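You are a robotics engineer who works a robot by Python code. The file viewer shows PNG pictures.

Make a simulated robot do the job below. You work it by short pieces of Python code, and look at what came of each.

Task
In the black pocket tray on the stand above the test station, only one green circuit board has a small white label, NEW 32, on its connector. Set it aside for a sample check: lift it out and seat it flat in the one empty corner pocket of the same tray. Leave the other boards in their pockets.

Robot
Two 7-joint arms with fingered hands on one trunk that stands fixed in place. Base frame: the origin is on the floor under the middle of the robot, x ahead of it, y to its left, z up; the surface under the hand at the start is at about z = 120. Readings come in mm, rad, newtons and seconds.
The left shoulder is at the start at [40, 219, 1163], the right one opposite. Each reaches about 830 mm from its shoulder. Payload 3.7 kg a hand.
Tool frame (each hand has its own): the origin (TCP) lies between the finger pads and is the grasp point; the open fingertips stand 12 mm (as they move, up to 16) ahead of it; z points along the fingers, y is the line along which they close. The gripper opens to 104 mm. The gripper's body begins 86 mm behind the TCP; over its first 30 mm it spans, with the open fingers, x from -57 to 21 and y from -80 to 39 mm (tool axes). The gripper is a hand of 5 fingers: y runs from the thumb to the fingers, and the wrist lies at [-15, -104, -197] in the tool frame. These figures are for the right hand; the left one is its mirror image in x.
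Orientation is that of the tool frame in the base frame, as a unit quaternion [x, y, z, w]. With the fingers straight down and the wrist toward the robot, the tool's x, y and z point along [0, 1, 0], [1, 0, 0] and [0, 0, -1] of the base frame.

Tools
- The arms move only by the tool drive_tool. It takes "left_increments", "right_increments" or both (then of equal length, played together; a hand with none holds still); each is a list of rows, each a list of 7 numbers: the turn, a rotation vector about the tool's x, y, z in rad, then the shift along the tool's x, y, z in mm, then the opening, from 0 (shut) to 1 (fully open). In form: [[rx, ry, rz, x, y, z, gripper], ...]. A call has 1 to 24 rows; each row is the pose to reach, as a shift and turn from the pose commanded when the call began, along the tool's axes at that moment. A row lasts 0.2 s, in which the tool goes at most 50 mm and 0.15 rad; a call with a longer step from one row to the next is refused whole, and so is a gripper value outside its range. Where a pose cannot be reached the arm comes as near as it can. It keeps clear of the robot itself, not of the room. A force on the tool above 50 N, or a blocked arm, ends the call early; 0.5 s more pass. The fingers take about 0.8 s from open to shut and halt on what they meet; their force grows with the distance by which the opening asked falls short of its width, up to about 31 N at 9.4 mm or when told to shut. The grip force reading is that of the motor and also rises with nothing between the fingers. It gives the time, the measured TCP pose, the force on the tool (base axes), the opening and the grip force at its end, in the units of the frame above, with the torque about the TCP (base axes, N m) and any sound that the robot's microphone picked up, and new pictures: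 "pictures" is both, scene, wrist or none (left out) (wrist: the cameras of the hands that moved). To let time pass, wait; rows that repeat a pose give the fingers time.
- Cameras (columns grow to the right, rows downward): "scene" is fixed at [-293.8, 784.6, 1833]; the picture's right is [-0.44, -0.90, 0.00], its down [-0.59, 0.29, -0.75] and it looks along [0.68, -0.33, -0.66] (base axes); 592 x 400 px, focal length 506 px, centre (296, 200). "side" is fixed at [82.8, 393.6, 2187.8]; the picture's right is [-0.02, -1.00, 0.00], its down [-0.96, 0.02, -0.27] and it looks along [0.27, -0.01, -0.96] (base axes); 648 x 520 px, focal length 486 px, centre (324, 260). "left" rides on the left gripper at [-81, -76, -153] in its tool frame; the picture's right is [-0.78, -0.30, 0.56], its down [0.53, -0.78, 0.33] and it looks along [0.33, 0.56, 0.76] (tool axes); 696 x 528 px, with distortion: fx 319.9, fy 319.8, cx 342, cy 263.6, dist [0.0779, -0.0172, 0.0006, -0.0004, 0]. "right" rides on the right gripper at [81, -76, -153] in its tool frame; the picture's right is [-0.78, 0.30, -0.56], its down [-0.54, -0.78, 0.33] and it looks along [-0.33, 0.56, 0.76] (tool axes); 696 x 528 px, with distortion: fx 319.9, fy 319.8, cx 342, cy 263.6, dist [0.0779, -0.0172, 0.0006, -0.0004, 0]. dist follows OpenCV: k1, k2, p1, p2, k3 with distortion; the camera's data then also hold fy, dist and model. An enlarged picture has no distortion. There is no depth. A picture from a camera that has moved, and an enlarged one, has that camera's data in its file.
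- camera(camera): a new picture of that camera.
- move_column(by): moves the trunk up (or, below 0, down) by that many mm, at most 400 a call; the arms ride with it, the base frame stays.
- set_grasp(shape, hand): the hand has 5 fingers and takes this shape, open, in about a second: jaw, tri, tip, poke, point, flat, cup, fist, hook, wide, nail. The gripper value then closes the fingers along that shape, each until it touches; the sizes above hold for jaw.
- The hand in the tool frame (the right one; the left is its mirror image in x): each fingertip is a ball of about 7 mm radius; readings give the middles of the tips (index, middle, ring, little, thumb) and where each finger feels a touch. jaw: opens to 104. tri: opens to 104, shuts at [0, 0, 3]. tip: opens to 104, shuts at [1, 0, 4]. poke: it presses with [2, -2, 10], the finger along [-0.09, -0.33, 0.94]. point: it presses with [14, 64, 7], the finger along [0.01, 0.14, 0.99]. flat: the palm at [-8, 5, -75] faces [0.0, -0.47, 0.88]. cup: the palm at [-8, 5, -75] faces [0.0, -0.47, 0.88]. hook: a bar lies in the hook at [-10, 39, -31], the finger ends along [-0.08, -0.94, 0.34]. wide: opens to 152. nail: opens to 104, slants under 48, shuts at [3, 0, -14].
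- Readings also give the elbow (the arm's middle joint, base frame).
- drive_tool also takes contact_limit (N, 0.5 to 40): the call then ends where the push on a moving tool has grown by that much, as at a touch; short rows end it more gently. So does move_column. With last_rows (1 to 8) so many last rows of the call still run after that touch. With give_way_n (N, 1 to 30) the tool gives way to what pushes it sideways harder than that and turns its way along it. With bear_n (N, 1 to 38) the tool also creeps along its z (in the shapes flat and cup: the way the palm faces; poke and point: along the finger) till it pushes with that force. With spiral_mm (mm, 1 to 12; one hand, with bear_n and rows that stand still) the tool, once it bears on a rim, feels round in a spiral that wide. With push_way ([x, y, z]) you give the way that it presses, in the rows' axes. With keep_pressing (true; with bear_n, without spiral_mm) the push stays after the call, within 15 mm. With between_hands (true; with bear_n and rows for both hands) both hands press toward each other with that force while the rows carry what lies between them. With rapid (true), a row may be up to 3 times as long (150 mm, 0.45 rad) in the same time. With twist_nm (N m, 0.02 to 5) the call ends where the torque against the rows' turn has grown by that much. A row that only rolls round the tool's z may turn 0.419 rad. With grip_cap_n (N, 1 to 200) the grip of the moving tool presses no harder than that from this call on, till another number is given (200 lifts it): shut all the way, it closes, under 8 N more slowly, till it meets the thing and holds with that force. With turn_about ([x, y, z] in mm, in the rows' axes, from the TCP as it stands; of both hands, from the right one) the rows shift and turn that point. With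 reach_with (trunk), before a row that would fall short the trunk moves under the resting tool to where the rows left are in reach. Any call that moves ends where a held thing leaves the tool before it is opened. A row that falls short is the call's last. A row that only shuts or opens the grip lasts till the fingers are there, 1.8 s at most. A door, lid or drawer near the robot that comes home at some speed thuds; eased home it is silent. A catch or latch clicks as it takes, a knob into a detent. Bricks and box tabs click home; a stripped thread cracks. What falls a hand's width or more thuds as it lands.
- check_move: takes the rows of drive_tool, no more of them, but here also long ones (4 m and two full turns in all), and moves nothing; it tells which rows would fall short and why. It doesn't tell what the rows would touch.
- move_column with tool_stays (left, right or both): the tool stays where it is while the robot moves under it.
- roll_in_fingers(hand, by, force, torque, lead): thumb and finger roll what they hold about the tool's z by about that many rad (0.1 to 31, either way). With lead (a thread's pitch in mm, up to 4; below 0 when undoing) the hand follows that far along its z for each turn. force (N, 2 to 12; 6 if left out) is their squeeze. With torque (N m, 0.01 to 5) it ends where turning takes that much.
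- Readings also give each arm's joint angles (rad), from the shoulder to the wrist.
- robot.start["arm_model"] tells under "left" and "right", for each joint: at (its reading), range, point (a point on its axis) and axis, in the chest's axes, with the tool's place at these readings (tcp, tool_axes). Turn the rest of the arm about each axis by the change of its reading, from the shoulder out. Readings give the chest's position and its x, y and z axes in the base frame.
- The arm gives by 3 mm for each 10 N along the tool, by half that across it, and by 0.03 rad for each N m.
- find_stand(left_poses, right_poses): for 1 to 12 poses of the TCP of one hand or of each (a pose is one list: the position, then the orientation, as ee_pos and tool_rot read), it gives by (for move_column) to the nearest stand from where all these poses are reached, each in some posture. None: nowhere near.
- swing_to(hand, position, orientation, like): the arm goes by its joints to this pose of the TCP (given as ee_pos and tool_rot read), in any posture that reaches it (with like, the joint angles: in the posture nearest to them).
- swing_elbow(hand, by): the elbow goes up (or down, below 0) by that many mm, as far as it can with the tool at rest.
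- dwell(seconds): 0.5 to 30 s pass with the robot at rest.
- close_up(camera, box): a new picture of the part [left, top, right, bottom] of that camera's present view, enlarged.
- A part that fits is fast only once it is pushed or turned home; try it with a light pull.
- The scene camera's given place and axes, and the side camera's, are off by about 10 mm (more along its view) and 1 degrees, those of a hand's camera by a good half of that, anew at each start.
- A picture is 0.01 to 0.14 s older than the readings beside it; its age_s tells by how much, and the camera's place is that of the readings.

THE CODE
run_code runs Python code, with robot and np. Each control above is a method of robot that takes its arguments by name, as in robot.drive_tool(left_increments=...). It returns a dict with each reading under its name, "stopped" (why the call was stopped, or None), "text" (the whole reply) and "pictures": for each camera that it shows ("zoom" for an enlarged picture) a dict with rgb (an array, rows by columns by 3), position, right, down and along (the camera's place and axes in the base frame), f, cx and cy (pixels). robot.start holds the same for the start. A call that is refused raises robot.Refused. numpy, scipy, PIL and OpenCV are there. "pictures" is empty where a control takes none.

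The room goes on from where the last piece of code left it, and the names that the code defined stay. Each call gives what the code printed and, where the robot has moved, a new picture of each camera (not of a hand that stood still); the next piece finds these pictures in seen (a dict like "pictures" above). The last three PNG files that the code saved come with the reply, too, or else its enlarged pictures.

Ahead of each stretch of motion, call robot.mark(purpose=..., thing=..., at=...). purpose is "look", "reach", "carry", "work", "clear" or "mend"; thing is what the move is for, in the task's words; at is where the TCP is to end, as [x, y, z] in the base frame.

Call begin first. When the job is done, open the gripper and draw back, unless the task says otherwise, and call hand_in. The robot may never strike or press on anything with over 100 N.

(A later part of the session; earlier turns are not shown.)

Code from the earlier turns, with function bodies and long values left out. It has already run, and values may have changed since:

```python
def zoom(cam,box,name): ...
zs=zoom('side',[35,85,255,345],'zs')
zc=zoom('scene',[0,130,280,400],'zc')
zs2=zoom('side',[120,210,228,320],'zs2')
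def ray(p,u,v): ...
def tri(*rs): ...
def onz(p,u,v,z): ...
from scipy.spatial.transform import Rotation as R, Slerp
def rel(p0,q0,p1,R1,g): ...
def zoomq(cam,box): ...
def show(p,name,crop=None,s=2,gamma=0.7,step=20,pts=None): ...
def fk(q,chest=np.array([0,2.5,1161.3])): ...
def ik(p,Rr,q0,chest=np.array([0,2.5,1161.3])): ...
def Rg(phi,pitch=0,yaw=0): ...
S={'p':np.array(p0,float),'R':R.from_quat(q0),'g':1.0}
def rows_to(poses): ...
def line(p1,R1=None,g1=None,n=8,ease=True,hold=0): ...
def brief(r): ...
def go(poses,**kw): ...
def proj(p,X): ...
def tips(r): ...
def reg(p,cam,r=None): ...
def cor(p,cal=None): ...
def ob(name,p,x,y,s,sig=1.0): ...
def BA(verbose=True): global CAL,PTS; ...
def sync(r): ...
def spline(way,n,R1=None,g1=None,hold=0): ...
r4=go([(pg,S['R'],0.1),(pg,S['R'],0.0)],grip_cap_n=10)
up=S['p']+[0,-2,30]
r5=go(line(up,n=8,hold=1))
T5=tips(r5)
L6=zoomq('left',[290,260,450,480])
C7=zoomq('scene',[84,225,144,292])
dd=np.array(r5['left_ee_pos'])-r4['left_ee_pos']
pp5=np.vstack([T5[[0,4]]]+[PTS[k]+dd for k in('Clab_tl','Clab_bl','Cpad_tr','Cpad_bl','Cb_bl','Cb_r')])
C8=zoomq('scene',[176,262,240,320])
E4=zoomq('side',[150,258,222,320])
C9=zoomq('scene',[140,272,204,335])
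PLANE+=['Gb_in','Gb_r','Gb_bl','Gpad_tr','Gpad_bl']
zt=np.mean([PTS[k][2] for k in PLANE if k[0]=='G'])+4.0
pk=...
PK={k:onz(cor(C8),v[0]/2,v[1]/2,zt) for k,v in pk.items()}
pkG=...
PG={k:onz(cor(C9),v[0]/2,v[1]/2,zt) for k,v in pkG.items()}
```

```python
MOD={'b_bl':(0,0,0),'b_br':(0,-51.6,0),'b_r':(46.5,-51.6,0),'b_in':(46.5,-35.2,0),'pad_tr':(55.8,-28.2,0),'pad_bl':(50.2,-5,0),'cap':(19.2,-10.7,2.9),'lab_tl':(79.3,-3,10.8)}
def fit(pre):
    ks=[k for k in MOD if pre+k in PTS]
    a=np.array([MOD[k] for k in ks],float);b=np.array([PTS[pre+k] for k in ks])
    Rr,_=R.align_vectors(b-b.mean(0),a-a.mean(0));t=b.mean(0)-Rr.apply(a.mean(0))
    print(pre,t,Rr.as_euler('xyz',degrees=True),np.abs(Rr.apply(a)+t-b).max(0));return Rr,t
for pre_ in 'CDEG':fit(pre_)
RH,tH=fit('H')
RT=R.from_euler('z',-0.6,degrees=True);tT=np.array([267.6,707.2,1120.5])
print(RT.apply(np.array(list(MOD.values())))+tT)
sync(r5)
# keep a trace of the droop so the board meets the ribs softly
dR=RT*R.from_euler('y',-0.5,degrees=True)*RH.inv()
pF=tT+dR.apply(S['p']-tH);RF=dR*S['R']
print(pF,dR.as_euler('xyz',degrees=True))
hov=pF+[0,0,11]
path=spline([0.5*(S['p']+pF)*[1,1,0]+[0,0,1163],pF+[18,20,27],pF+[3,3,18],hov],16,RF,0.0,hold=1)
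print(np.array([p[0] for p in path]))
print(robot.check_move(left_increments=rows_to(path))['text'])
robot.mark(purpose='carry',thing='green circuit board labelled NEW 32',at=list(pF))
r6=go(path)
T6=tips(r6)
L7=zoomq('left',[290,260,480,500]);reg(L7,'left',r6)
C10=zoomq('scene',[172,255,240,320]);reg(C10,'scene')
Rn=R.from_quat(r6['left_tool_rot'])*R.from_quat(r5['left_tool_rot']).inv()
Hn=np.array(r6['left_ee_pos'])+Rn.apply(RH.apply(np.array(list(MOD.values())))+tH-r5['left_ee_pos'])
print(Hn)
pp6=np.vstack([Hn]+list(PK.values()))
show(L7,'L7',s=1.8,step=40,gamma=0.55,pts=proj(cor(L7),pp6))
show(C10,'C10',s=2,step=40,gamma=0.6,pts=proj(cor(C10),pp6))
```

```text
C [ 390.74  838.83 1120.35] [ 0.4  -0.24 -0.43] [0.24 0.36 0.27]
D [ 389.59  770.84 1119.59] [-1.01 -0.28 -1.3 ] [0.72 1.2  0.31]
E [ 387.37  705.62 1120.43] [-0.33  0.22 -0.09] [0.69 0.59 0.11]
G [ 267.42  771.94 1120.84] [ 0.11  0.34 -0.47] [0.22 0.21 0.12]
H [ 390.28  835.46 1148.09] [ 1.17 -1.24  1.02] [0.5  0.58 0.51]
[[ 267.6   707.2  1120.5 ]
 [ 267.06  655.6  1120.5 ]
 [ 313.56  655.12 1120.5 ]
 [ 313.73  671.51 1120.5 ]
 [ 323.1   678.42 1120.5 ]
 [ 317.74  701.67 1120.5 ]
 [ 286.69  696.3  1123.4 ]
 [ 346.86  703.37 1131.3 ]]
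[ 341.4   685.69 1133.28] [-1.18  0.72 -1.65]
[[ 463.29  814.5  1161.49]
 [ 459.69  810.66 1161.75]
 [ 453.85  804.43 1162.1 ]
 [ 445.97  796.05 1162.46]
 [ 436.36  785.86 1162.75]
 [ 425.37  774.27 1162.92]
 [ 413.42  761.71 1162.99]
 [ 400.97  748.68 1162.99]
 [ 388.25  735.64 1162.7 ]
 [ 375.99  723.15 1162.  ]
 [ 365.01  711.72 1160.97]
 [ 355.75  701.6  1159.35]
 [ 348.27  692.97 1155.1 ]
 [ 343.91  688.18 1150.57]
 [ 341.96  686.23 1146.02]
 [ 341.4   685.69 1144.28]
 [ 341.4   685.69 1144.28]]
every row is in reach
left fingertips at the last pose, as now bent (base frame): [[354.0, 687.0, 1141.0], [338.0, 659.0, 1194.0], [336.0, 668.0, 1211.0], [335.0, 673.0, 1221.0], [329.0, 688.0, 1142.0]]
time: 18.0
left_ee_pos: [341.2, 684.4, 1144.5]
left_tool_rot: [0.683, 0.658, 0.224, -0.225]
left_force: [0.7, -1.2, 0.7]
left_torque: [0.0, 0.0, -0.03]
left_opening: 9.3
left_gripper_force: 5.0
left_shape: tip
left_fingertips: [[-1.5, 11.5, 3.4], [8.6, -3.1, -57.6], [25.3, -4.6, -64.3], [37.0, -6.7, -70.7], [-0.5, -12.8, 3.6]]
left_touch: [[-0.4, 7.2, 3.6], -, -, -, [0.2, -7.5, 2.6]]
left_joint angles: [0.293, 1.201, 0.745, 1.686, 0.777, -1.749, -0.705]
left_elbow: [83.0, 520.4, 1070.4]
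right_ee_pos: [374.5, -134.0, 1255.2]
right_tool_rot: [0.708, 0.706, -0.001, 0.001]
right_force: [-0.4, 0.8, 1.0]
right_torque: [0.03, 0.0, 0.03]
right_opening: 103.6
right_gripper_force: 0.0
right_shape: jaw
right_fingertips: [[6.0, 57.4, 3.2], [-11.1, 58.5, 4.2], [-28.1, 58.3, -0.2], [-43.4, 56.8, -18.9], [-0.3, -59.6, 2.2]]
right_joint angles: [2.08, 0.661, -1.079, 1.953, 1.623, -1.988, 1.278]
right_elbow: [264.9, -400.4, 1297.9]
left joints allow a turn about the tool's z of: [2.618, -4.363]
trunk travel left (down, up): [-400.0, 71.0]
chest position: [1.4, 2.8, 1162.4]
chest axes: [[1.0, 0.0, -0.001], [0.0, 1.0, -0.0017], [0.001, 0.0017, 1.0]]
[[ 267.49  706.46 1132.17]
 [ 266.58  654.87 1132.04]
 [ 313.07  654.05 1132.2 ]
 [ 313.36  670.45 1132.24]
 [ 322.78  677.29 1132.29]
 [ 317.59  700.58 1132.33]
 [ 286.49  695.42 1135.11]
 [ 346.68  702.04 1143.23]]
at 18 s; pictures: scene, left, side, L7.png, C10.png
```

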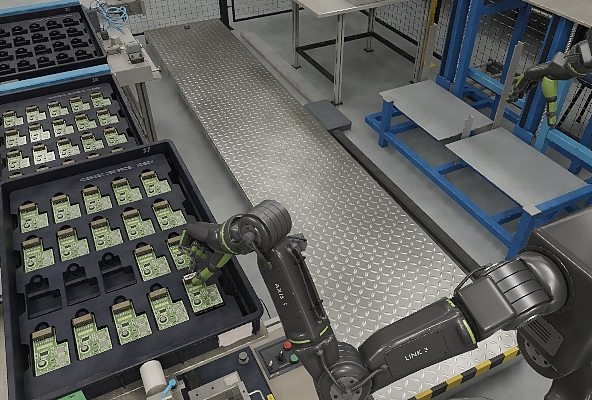

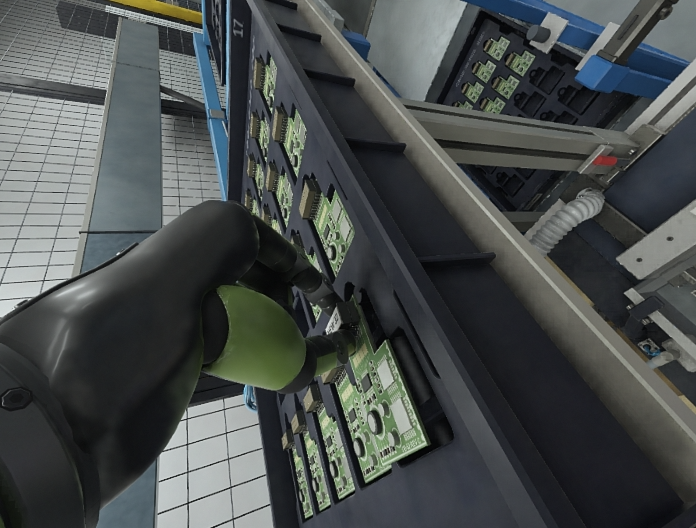

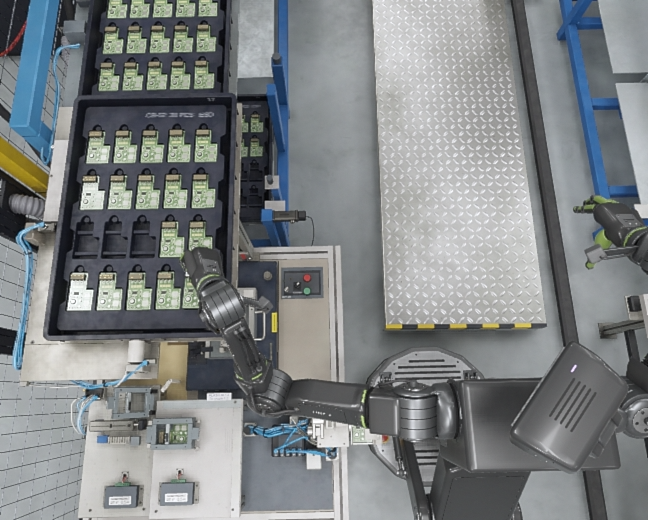

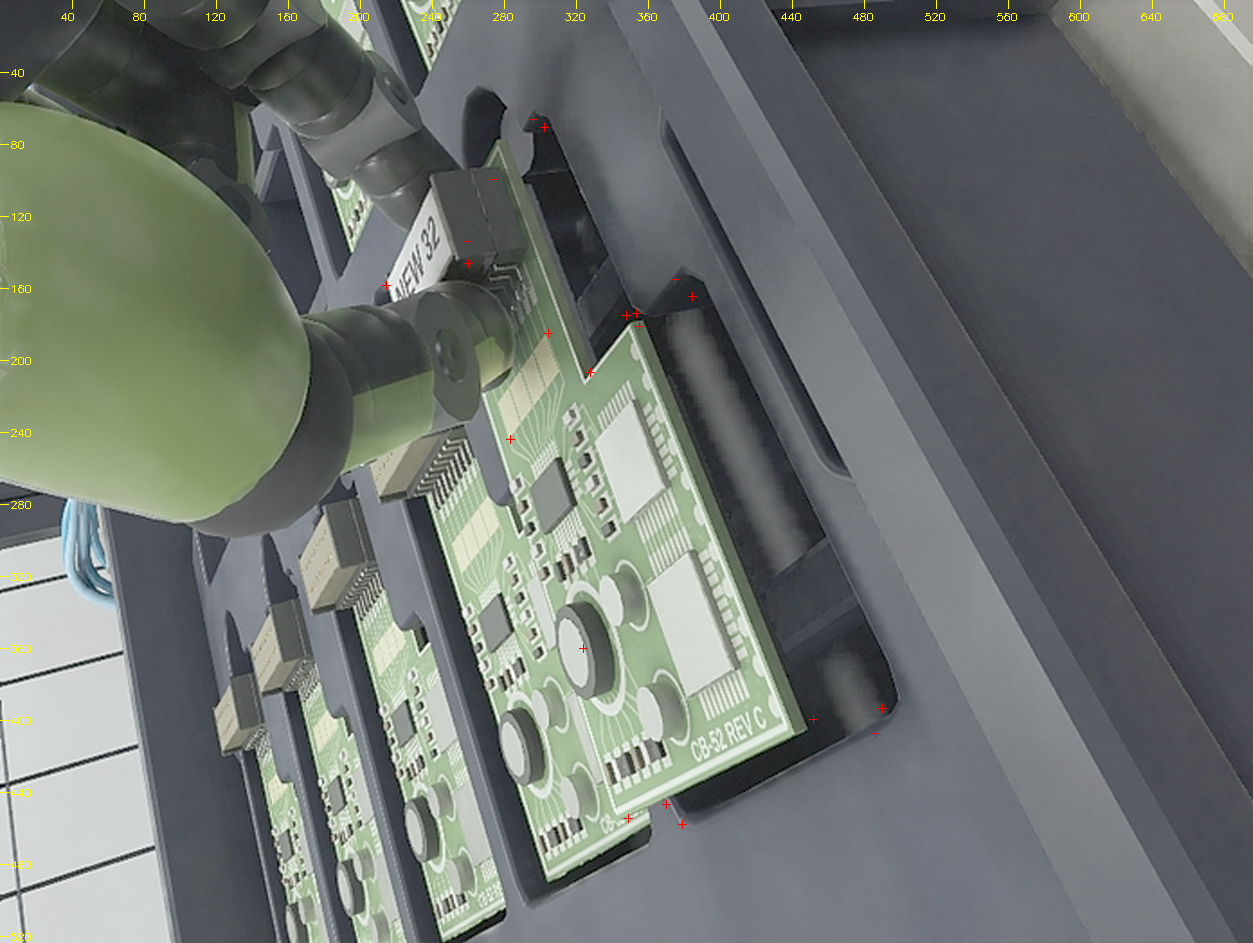

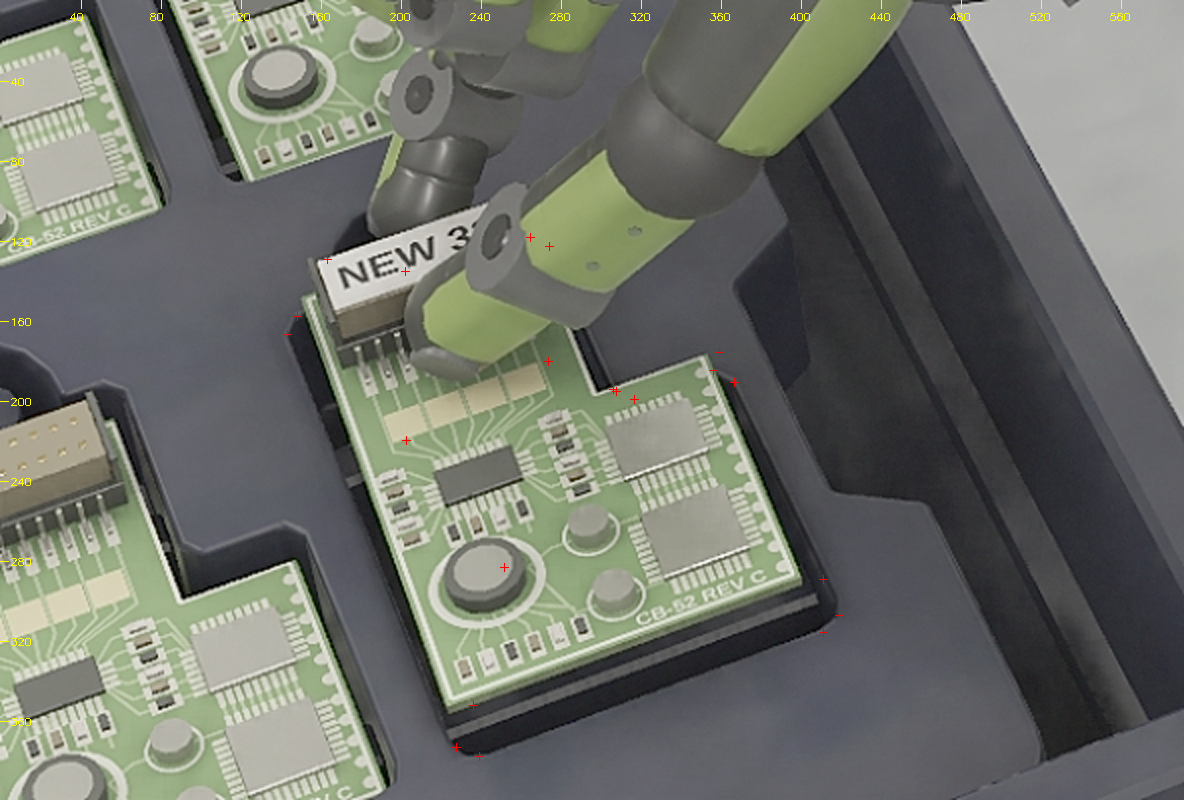

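```python
for k,a,b in [('Jb_in',(586,374),(596,391)),('Jb_r',(633,321),(706,354)),('Jb_bl',(617,817),(448,708)),('Jb_br',(793,730),(801,579)),('Jpad_tr',(547,333),(539,364)),('Jpad_bl',(511,439),(394,442)),('Jcap',(572,655),(484,569)),('Jlab_tl',(388,283),(318,263))]:
    ob(k,L7,*a,1.8,1.5);ob(k,C10,*b,2,1.5)
for k,a,b in [('Ptr2',(548,116),(515,178)),('Pr1',(683,268),(699,317)),('Pr2',(702,279),(722,330)),('Pbr1',(899,692),(840,592)),('Pbr2',(891,716),(822,610)),('Pbl1',(693,824),(437,749))]:
    ob(k,L7,*a,1.8,3);ob(k,C8,*b,2,2)
ob('Gb_bl',L7,547,881,1.8,1.5);ob('Gcap',L7,514,749,1.8,1.5);ob('Gpad_bl',L7,462,571,1.8,2)
BA(False)
for n in sorted(PTS):
    if n[0] in'GJP':print(n,PTS[n])
RJ,tJ=fit('J');fit('G')
zt=np.mean([PTS[k][2] for k in PLANE if k[0]=='G'])+4.0
PK={k:onz(cor(C8),v[0]/2,v[1]/2,zt) for k,v in pk.items()}
for k in PK:print(k,PK[k])
s0=robot.start['pictures']
for k in('side','scene'):reg(s0[k],k)
print('button',tri(ray(cor(s0['side']),306,277),ray(cor(s0['scene']),287,346)))
print('knob',tri(ray(cor(s0['side']),267,276),ray(cor(s0['scene']),243,356)))
print('rim',tri(ray(cor(zs),457,497),ray(cor(zc),386,272)))
print(fk(np.array(r6['left_joint angles']),np.array(r6['chest position']))[2])
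```

```text
cost 57.65340104804109 plane 1120.2506811183118 [-1.32 -0.31]
side [-7.6   5.76 -7.37] [-0.07  0.02  0.1 ]
scene [  0.02   0.14 -10.97] [ 1.19 -0.1   0.44]
left [ 6.98  0.75 -5.91] [ 0.04 -0.58  0.28]
big Eb_r scene [-2.14  0.21]
big Db_in left [ 0.69 -3.59]
big Db_r scene [-2.54  0.07]
big Dpad_tr left [ 0.61 -2.42]
big Fb_bl scene [0.14 2.06]
big Ccap left [2.22 0.77]
big li left [ 2.35 -2.1 ]
big Cb_r scene [-0.51 -2.24]
big Dpad_tr left [-0.6   2.18]
big Dpad_bl left [-0.4   2.32]
big Db_in left [-0.65  3.58]
Gb_bl [ 266.93  771.66 1120.68]
Gb_in [ 313.58  735.8  1120.47]
Gb_r [ 313.16  719.3  1120.26]
Gcap [ 286.03  760.48 1123.57]
Gpad_bl [ 317.32  766.29 1120.37]
Gpad_tr [ 322.86  742.85 1120.28]
Jb_bl [ 267.92  709.1  1132.16]
Jb_br [ 266.31  657.16 1133.18]
Jb_in [ 313.79  672.04 1131.8 ]
Jb_r [ 312.69  655.26 1132.21]
Jcap [ 286.2   697.49 1135.77]
Jlab_tl [ 347.11  702.77 1142.15]
Jpad_bl [ 317.8   701.57 1131.7 ]
Jpad_tr [ 322.91  677.91 1131.74]
Pbl1 [ 264.45  706.72 1123.79]
Pbr1 [ 266.09  652.57 1122.55]
Pbr2 [ 264.5   655.65 1122.55]
Pr1 [ 317.71  653.69 1123.08]
Pr2 [ 314.72  651.59 1122.57]
Ptr2 [ 352.4   667.97 1123.22]
J [ 268.01  708.67 1132.53] [-0.54  0.95 -2.12] [0.64 0.51 0.57]
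G [ 267.1   771.43 1120.73] [ 0.14  0.35 -0.39] [0.23 0.23 0.11]
tl1 [ 351.86  708.92 1124.41]
tl2 [ 354.79  706.54 1124.41]
tr1 [ 354.16  670.17 1124.41]
tr2 [ 351.14  668.17 1124.41]
in1 [ 319.29  668.22 1124.41]
in2 [ 316.62  666.34 1124.41]
r1 [ 316.58  653.93 1124.41]
r2 [ 313.07  651.93 1124.41]
br1 [ 264.92  652.97 1124.41]
br2 [ 263.24  656.03 1124.41]
bl1 [ 264.3   706.85 1124.41]
bl2 [ 267.24  709.3  1124.41]
peg [ 356.09  689.3  1124.41]
button (array([455.37, 453.25, 614.98]), [0.0, 0.0])
knob (array([453.43, 580.81, 654.89]), [2.4, 2.4])
rim (array([ 209.08,  607.24, 1137.28]), [2.3, 2.3])
[[  41.1   152.6  1163.1 ]
 [  41.11  221.1  1163.2 ]
 [  50.99  309.85 1130.34]
 [  84.59  521.81 1069.99]
 [ 135.29  553.66 1144.88]
 [ 235.91  580.62 1314.46]
 [ 269.51  606.12 1279.1 ]]
at 18 s; pictures: none, as the robot has not moved
```

```python
RT=R.from_euler('z',-0.55,degrees=True);tT=np.array([267.2,706.5,1120.4])
pm=np.array(r6['left_ee_pos']);Rm=R.from_quat(r6['left_tool_rot'])
dR=RT*RJ.inv()
pF=tT+dR.apply(pm-tJ);RF=dR*Rm
print('measured-goal',pF,'cmd now',S['p'],'meas now',pm,dR.as_euler('xyz',degrees=True),(Rm*S['R'].inv()).as_euler('xyz',degrees=True))
# play the change relative to the present command
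dp=pF-pm;P0=S['p'].copy();Rs=S['R']
hs=[1.5,3.5,5.5,7.2,8.6,9.8,10.7,11.4,12.0,12.6,13.2]
fr=[0.4,0.8,1,1,1,1,1,1,1,1,1]
path=[(P0+np.r_[dp[:2]*f,-h],R.from_rotvec(dR.as_rotvec()*f)*Rs,0.0) for h,f in zip(hs,fr)]
print(dp)
robot.mark(purpose='carry',thing='green circuit board labelled NEW 32',at=list(pF))
r7=go(path,contact_limit=2.0)
L8=zoomq('left',[290,260,480,500]);reg(L8,'left',r7)
C11=zoomq('scene',[172,255,240,320]);reg(C11,'scene')
Hn=RT.apply(np.array(list(MOD.values())))+tT
show(L8,'L8',s=1.8,step=40,gamma=0.55,pts=proj(cor(L8),Hn))
show(C11,'C11',s=2,step=40,gamma=0.6,pts=proj(cor(C11),Hn))
```

```text
measured-goal [ 340.82  684.13 1133.39] cmd now [ 341.4   685.69 1144.28] meas now [ 341.2  684.4 1144.5] [ 0.5  -0.97  1.56] [ 0.15  0.3  -0.41]
[ -0.38  -0.27 -11.11]
time: 21.0
left_ee_pos: [340.7, 685.1, 1132.3]
left_tool_rot: [0.671, 0.669, 0.23, -0.223]
left_force: [0.7, 0.2, 2.0]
left_torque: [0.04, -0.01, 0.01]
left_opening: 9.4
left_gripper_force: 4.4
left_shape: tip
left_fingertips: [[-1.5, 11.5, 3.4], [8.6, -3.1, -57.6], [25.3, -4.6, -64.3], [37.0, -6.7, -70.7], [0.5, -13.0, 3.5]]
left_touch: [[-1.5, 7.1, 4.4], -, -, -, [0.2, -8.5, 5.1]]
left_joint angles: [0.265, 1.147, 0.78, 1.723, 0.726, -1.737, -0.702]
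left_elbow: [84.6, 514.8, 1051.3]
right_ee_pos: [374.3, -134.2, 1255.2]
right_tool_rot: [0.708, 0.706, -0.001, 0.001]
right_force: [-0.2, 0.1, 0.9]
right_torque: [-0.01, 0.0, 0.0]
right_opening: 103.6
right_gripper_force: 0.0
right_shape: jaw
right_fingertips: [[6.0, 57.4, 3.2], [-11.1, 58.5, 4.2], [-28.1, 58.3, -0.2], [-43.4, 56.8, -18.9], [-0.3, -59.6, 2.2]]
right_joint angles: [2.08, 0.66, -1.079, 1.953, 1.623, -1.988, 1.278]
right_elbow: [264.9, -400.4, 1297.9]
left joints allow a turn about the tool's z of: [2.618, -4.363]
trunk travel left (down, up): [-400.0, 71.0]
chest position: [1.2, 2.5, 1162.4]
chest axes: [[1.0, 0.0, -0.0008], [0.0, 1.0, -0.0014], [0.0008, 0.0014, 1.0]]
at 21 s; pictures: scene, left, side, L8.png, C11.png
```

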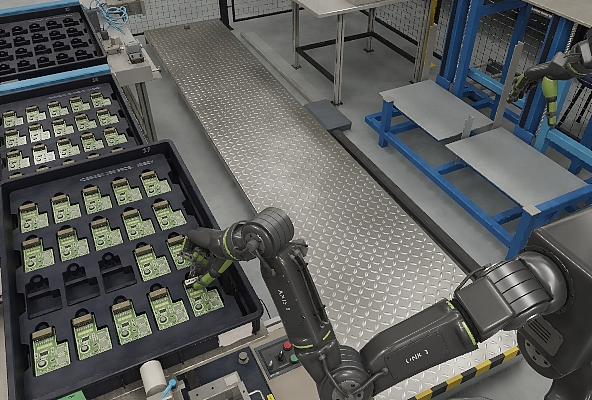

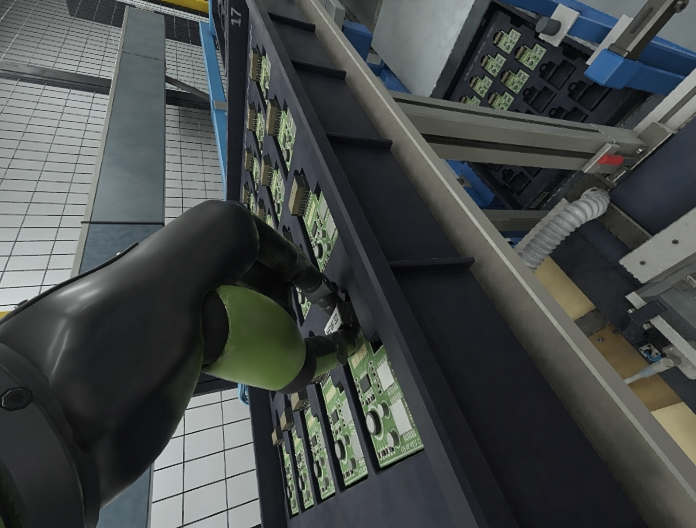

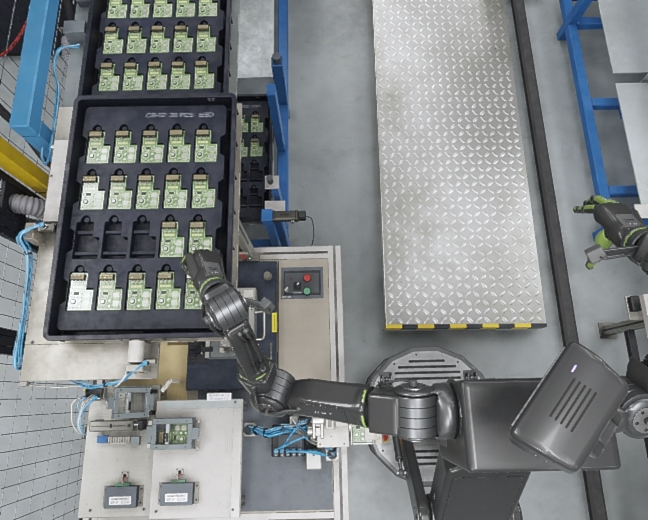

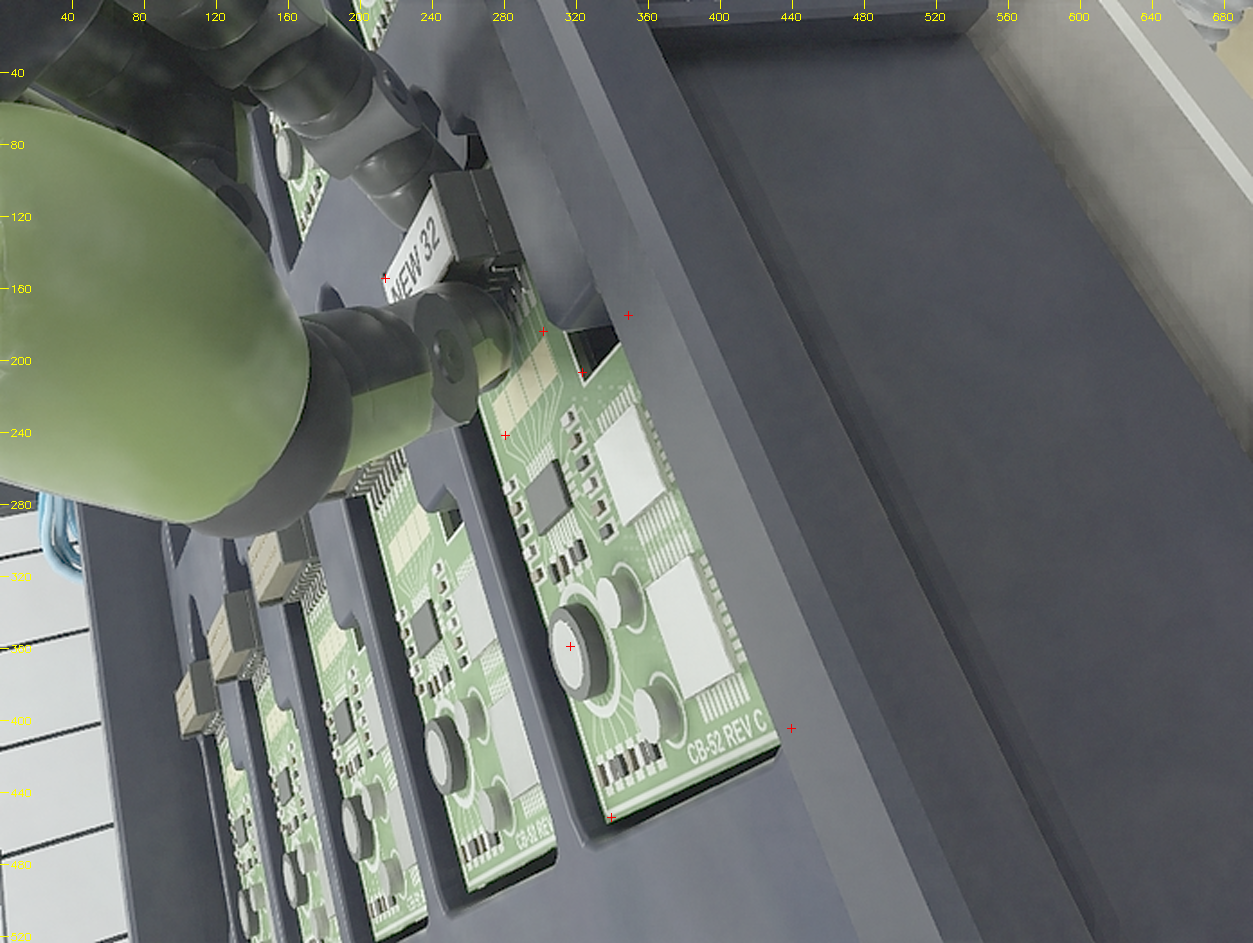

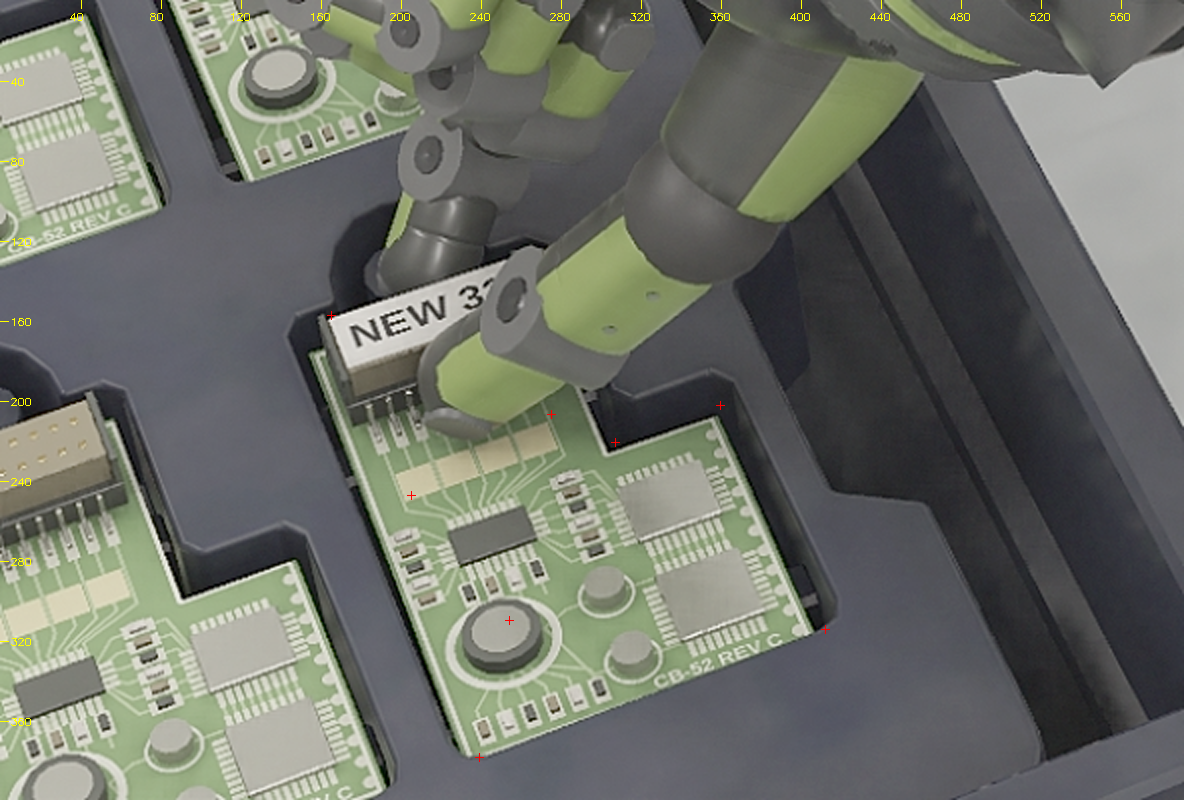

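```python
end=np.array([310,560,1270.])
robot.mark(purpose='clear',thing='green circuit board labelled NEW 32',at=list(end))
P0=S['p'].copy()
r8=go([(P0+[0,0,0.8],S['R'],0.12),(P0+[0,0,1.5],S['R'],0.21),(P0+[0,0,1.5],S['R'],0.21)])
if r8['stopped'] is None and r8['left_opening']>17:
    P0=S['p'].copy();Rs=S['R']
    path=spline([P0+[0,0,18],P0+[0,-4,45],P0+[-10,-45,100],end],14,Rs,0.21)
    sl=Slerp([0,1],R.concatenate([Rs,Rg(25)]))
    path=[(p,sl(float(np.clip((p[2]-P0[2]-25)/(end[2]-P0[2]-25),0,1))),0.21+0.79*float(np.clip((p[2]-P0[2]-25)/(end[2]-P0[2]-25),0,1))) for p,_,_ in path]
    path+= [path[-1]]
    ck=robot.check_move(left_increments=rows_to(path))['text'];print(ck)
    if 'every row is in reach' in ck:
        r9=go(path)
C12=zoomq('scene',[140,250,245,335]);reg(C12,'scene');show(C12,'C12',s=2,step=40,gamma=0.7)
E5=zoomq('side',[150,258,222,320]);reg(E5,'side');show(E5,'E5',s=2,step=40,gamma=0.7)
D2=zoomq('side',[35,85,255,345]);reg(D2,'side');show(D2,'D2',s=1.6,step=40)
```

```text
time: 22.7
left_ee_pos: [340.8, 685.2, 1134.1]
left_tool_rot: [0.671, 0.669, 0.23, -0.223]
left_force: [0.2, 0.4, 0.5]
left_torque: [-0.02, 0.01, -0.03]
left_opening: 23.2
left_gripper_force: 0.1
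left_shape: tip
left_fingertips: [[0.1, 17.4, 4.0], [8.9, -2.6, -48.8], [25.3, -7.1, -55.7], [37.0, -8.2, -61.7], [0.7, -18.6, 2.3]]
left_joint angles: [0.267, 1.148, 0.78, 1.721, 0.728, -1.737, -0.702]
left_elbow: [84.4, 513.7, 1052.4]
right_ee_pos: [374.4, -134.1, 1255.2]
right_tool_rot: [0.708, 0.706, -0.001, 0.001]
right_force: [-0.5, -0.5, -0.6]
right_torque: [-0.03, 0.03, -0.01]
right_opening: 103.6
right_gripper_force: 0.0
right_shape: jaw
right_fingertips: [[6.0, 57.4, 3.2], [-11.1, 58.5, 4.2], [-28.1, 58.3, -0.2], [-43.4, 56.8, -18.9], [-0.3, -59.6, 2.2]]
right_joint angles: [2.08, 0.661, -1.079, 1.953, 1.623, -1.988, 1.278]
right_elbow: [264.9, -400.4, 1297.9]
left joints allow a turn about the tool's z of: [2.618, -4.363]
trunk travel left (down, up): [-400.0, 71.0]
chest position: [1.4, 2.7, 1162.4]
chest axes: [[1.0, 0.0, -0.0009], [0.0, 1.0, -0.0016], [0.0009, 0.0016, 1.0]]
every row is in reach
left fingertips at the last pose, as now bent (base frame): [[328.0, 562.0, 1267.0], [307.0, 548.0, 1318.0], [303.0, 559.0, 1332.0], [302.0, 568.0, 1342.0], [291.0, 562.0, 1268.0]]
time: 26.1
left_ee_pos: [308.9, 560.0, 1270.3]
left_tool_rot: [0.693, 0.688, 0.152, -0.154]
left_force: [-0.3, -0.8, 0.4]
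left_torque: [0.01, 0.0, -0.01]
left_opening: 99.6
left_gripper_force: 0.0
left_shape: tip
left_fingertips: [[-0.2, 54.4, 2.9], [8.8, -4.3, -47.9], [25.3, -7.1, -55.7], [36.1, -7.9, -62.5], [0.5, -58.5, 1.4]]
left_joint angles: [0.428, 1.728, 0.518, 1.705, 1.412, -1.857, -0.152]
left_elbow: [33.3, 534.1, 1224.9]
right_ee_pos: [374.1, -133.9, 1255.3]
right_tool_rot: [0.708, 0.706, 0.0, 0.001]
right_force: [-0.8, -0.4, 0.0]
right_torque: [0.03, -0.01, 0.02]
right_opening: 103.6
right_gripper_force: 0.1
right_shape: jaw
right_fingertips: [[6.0, 57.4, 3.2], [-11.1, 58.5, 4.2], [-28.1, 58.3, -0.2], [-43.4, 56.8, -18.9], [-0.3, -59.6, 2.2]]
right_joint angles: [2.08, 0.66, -1.079, 1.953, 1.623, -1.99, 1.278]
right_elbow: [264.9, -397.6, 1301.7]
left joints allow a turn about the tool's z of: [1.745, -2.443]
trunk travel left (down, up): [-400.0, 71.0]
chest position: [-0.3, 1.1, 1162.7]
chest axes: [[1.0, 0.0, -0.0007], [0.0, 1.0, -0.0014], [0.0007, 0.0014, 1.0]]
at 26 s; pictures: scene, left, side, C12.png, E5.png, D2.png
```

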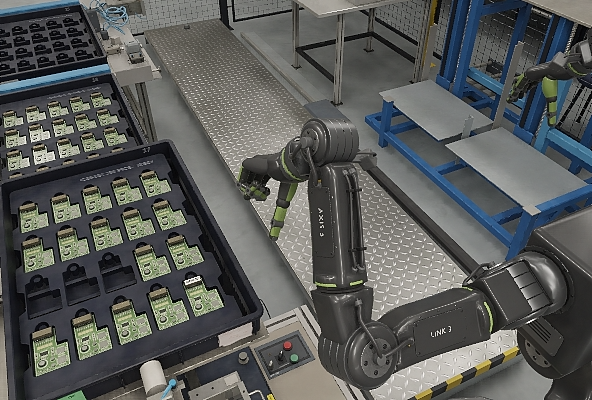

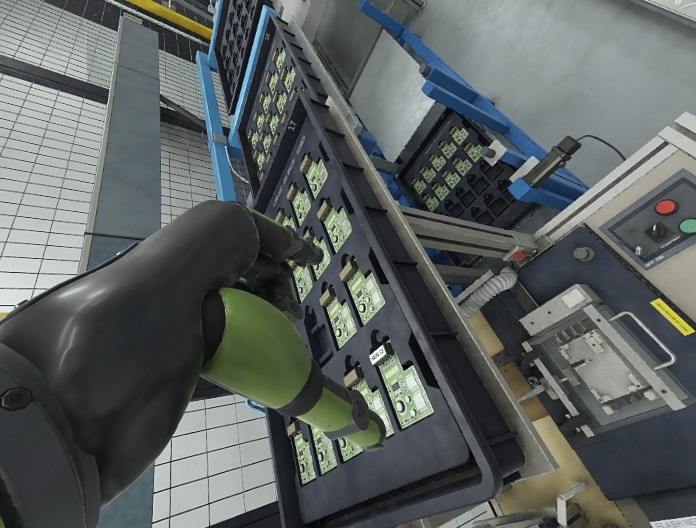

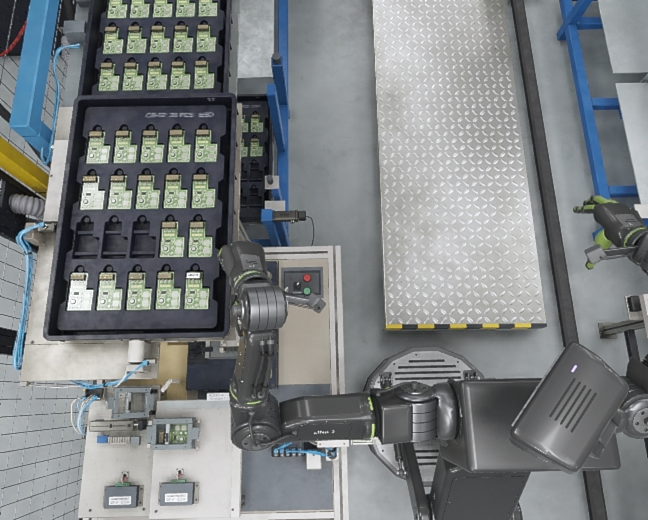

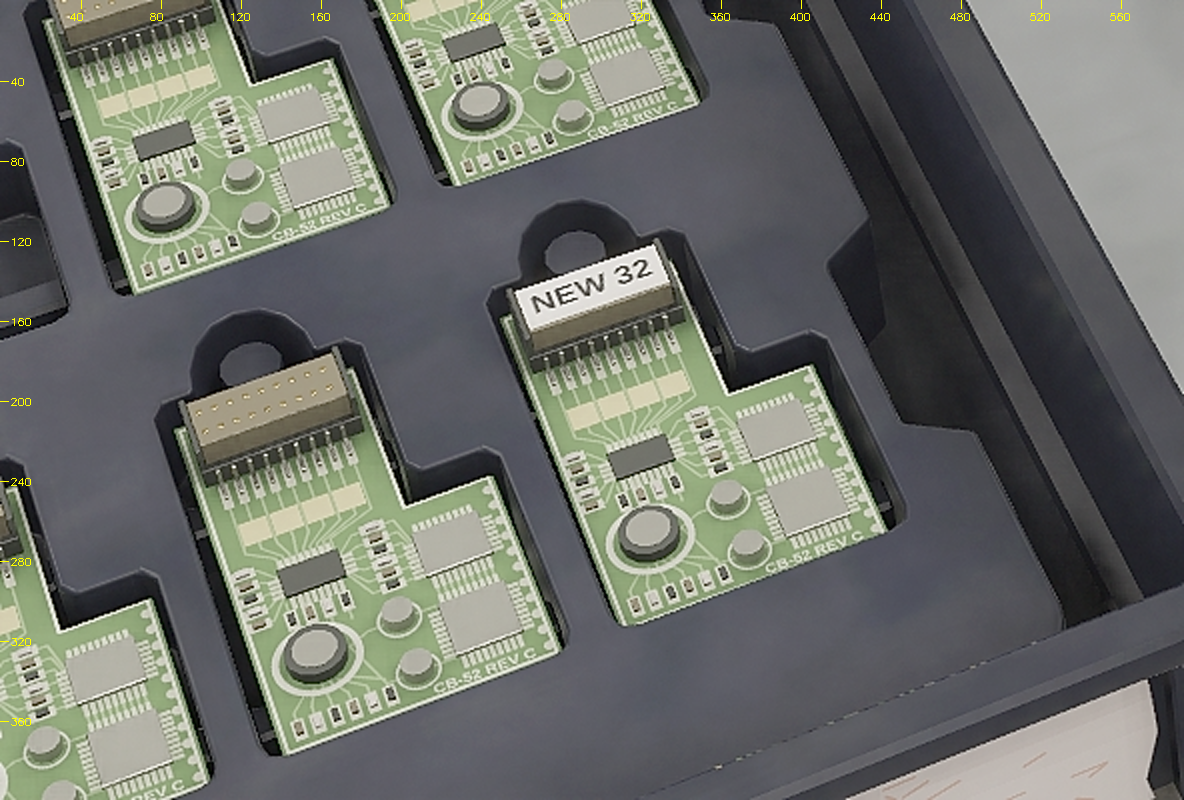

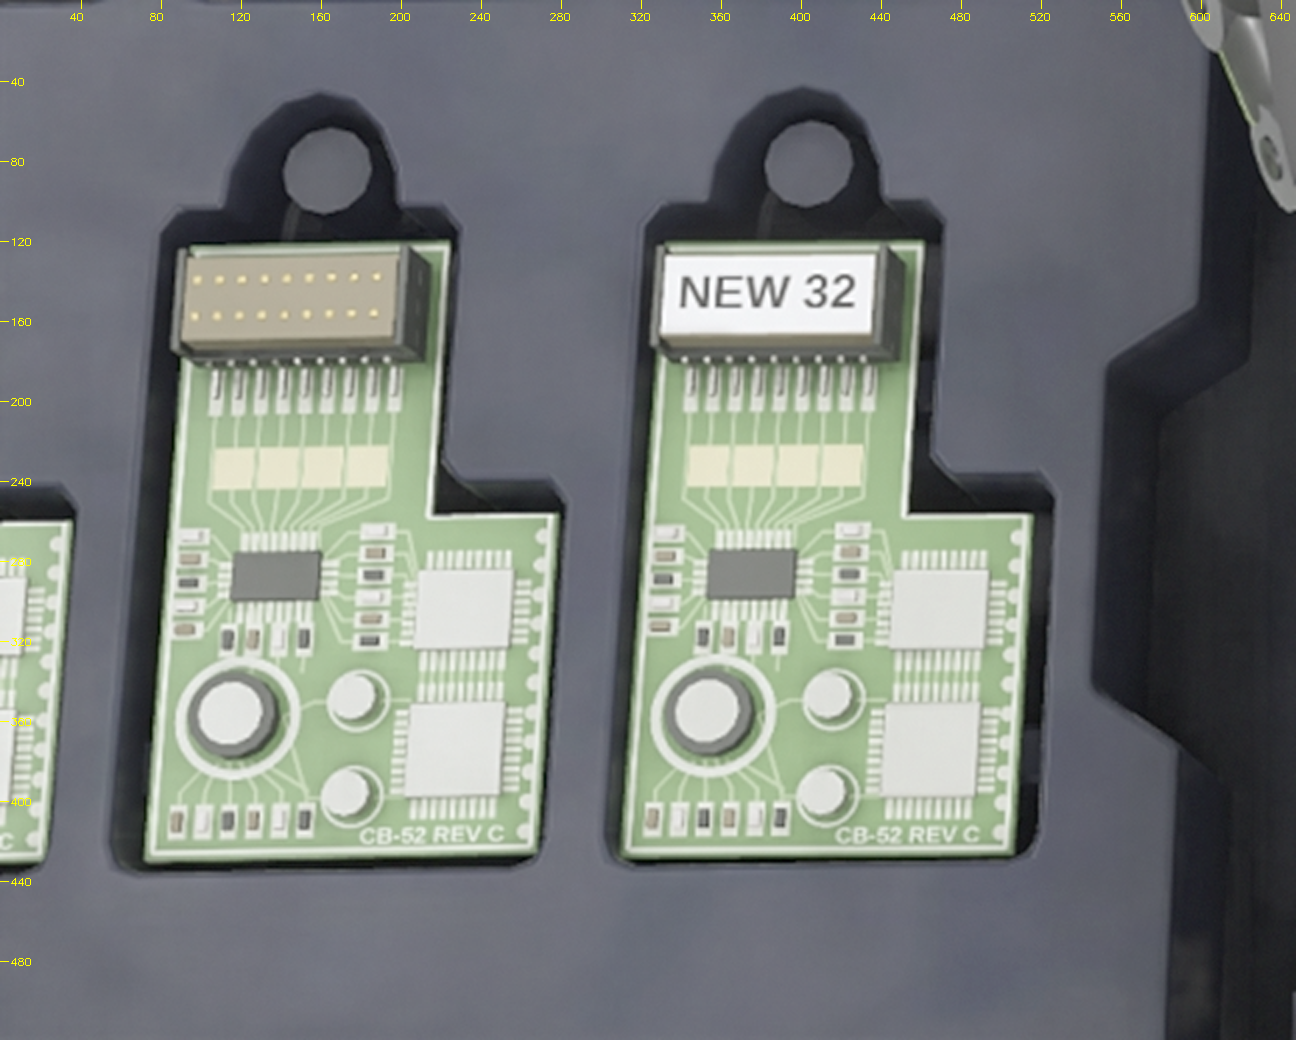

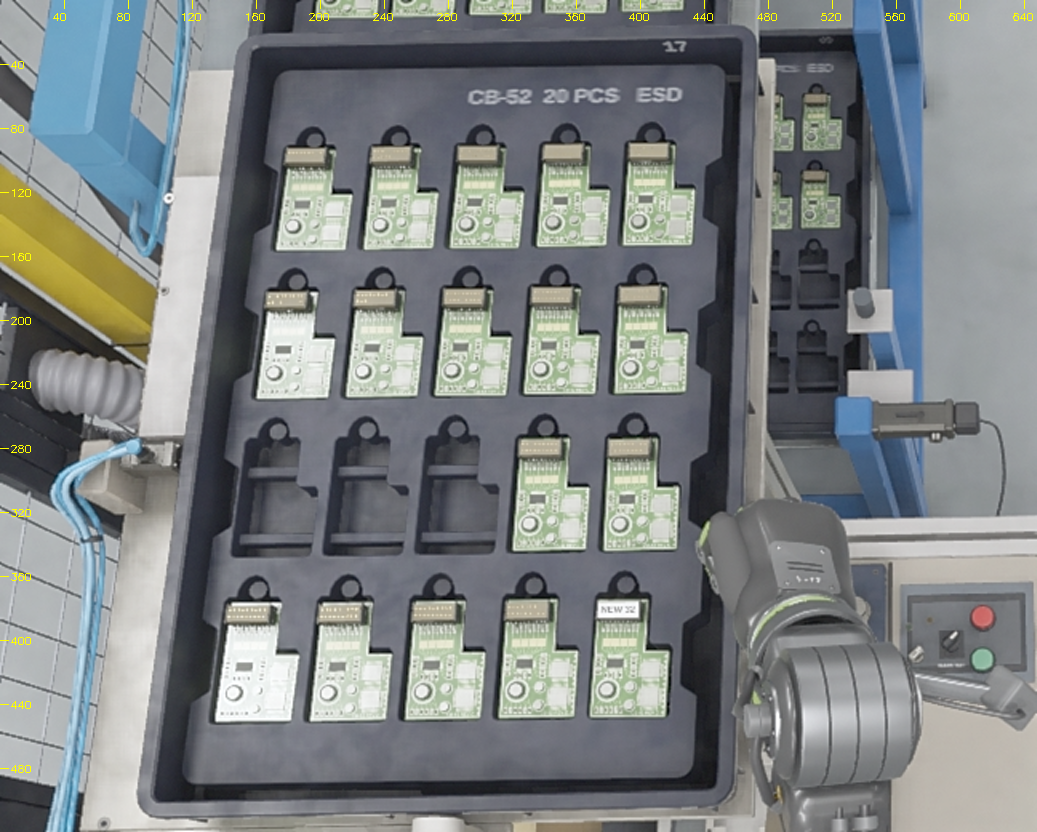

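```python
for pre_,lst in {'K':[('b_in',(909,512),(731,389)),('b_r',(1034,513),(812,366)),('pad_tr',(864,445),(683,372)),('pad_bl',(686,487),(572,432)),('cap',(707,711),(648,527)),('lab_tl',(665,254),(516,290))],
                 'M':[('b_in',(435,512),(409,502)),('b_r',(561,512),(493,476)),('pad_tr',(389,445),(359,484)),('pad_bl',(211,490),(244,547)),('cap',(231,713),(315,647))]}.items():
    for k,a,b in lst:
        PTS[pre_+k]=tri(ray(cor(E5),a[0]/2,a[1]/2),ray(cor(C12),b[0]/2,b[1]/2))[0];print(pre_+k,PTS[pre_+k])
    fit(pre_)
print('tray slide at corner peg',onz(cor(E5),808/2,163/2,1119)-onz(cor(zs2),442.5,277.5,1119))
```

```text
Kb_in [ 312.04  672.19 1121.13]
Kb_r [ 311.95  655.86 1119.36]
Kpad_tr [ 321.72  679.01 1119.54]
Kpad_bl [ 316.46  702.75 1119.99]
Kcap [ 285.    697.23 1123.69]
Klab_tl [ 345.7   703.67 1131.67]
K [ 266.29  708.3  1120.93] [ 1.06  0.27 -1.  ] [0.3  0.32 1.07]
Mb_in [ 313.41  735.79 1120.88]
Mb_r [ 313.47  719.46 1119.39]
Mpad_tr [ 323.13  743.03 1119.42]
Mpad_bl [ 317.3   766.39 1120.31]
Mcap [ 286.11  760.54 1123.52]
M [ 267.07  771.22 1121.22] [ 0.73  1.   -0.05] [0.3  0.21 0.92]
tray slide at corner peg [2.49 8.16 0.  ]
at 26 s; pictures: none, as the robot has not moved
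```

Request:
hand_in()

```text
Handed in.
```

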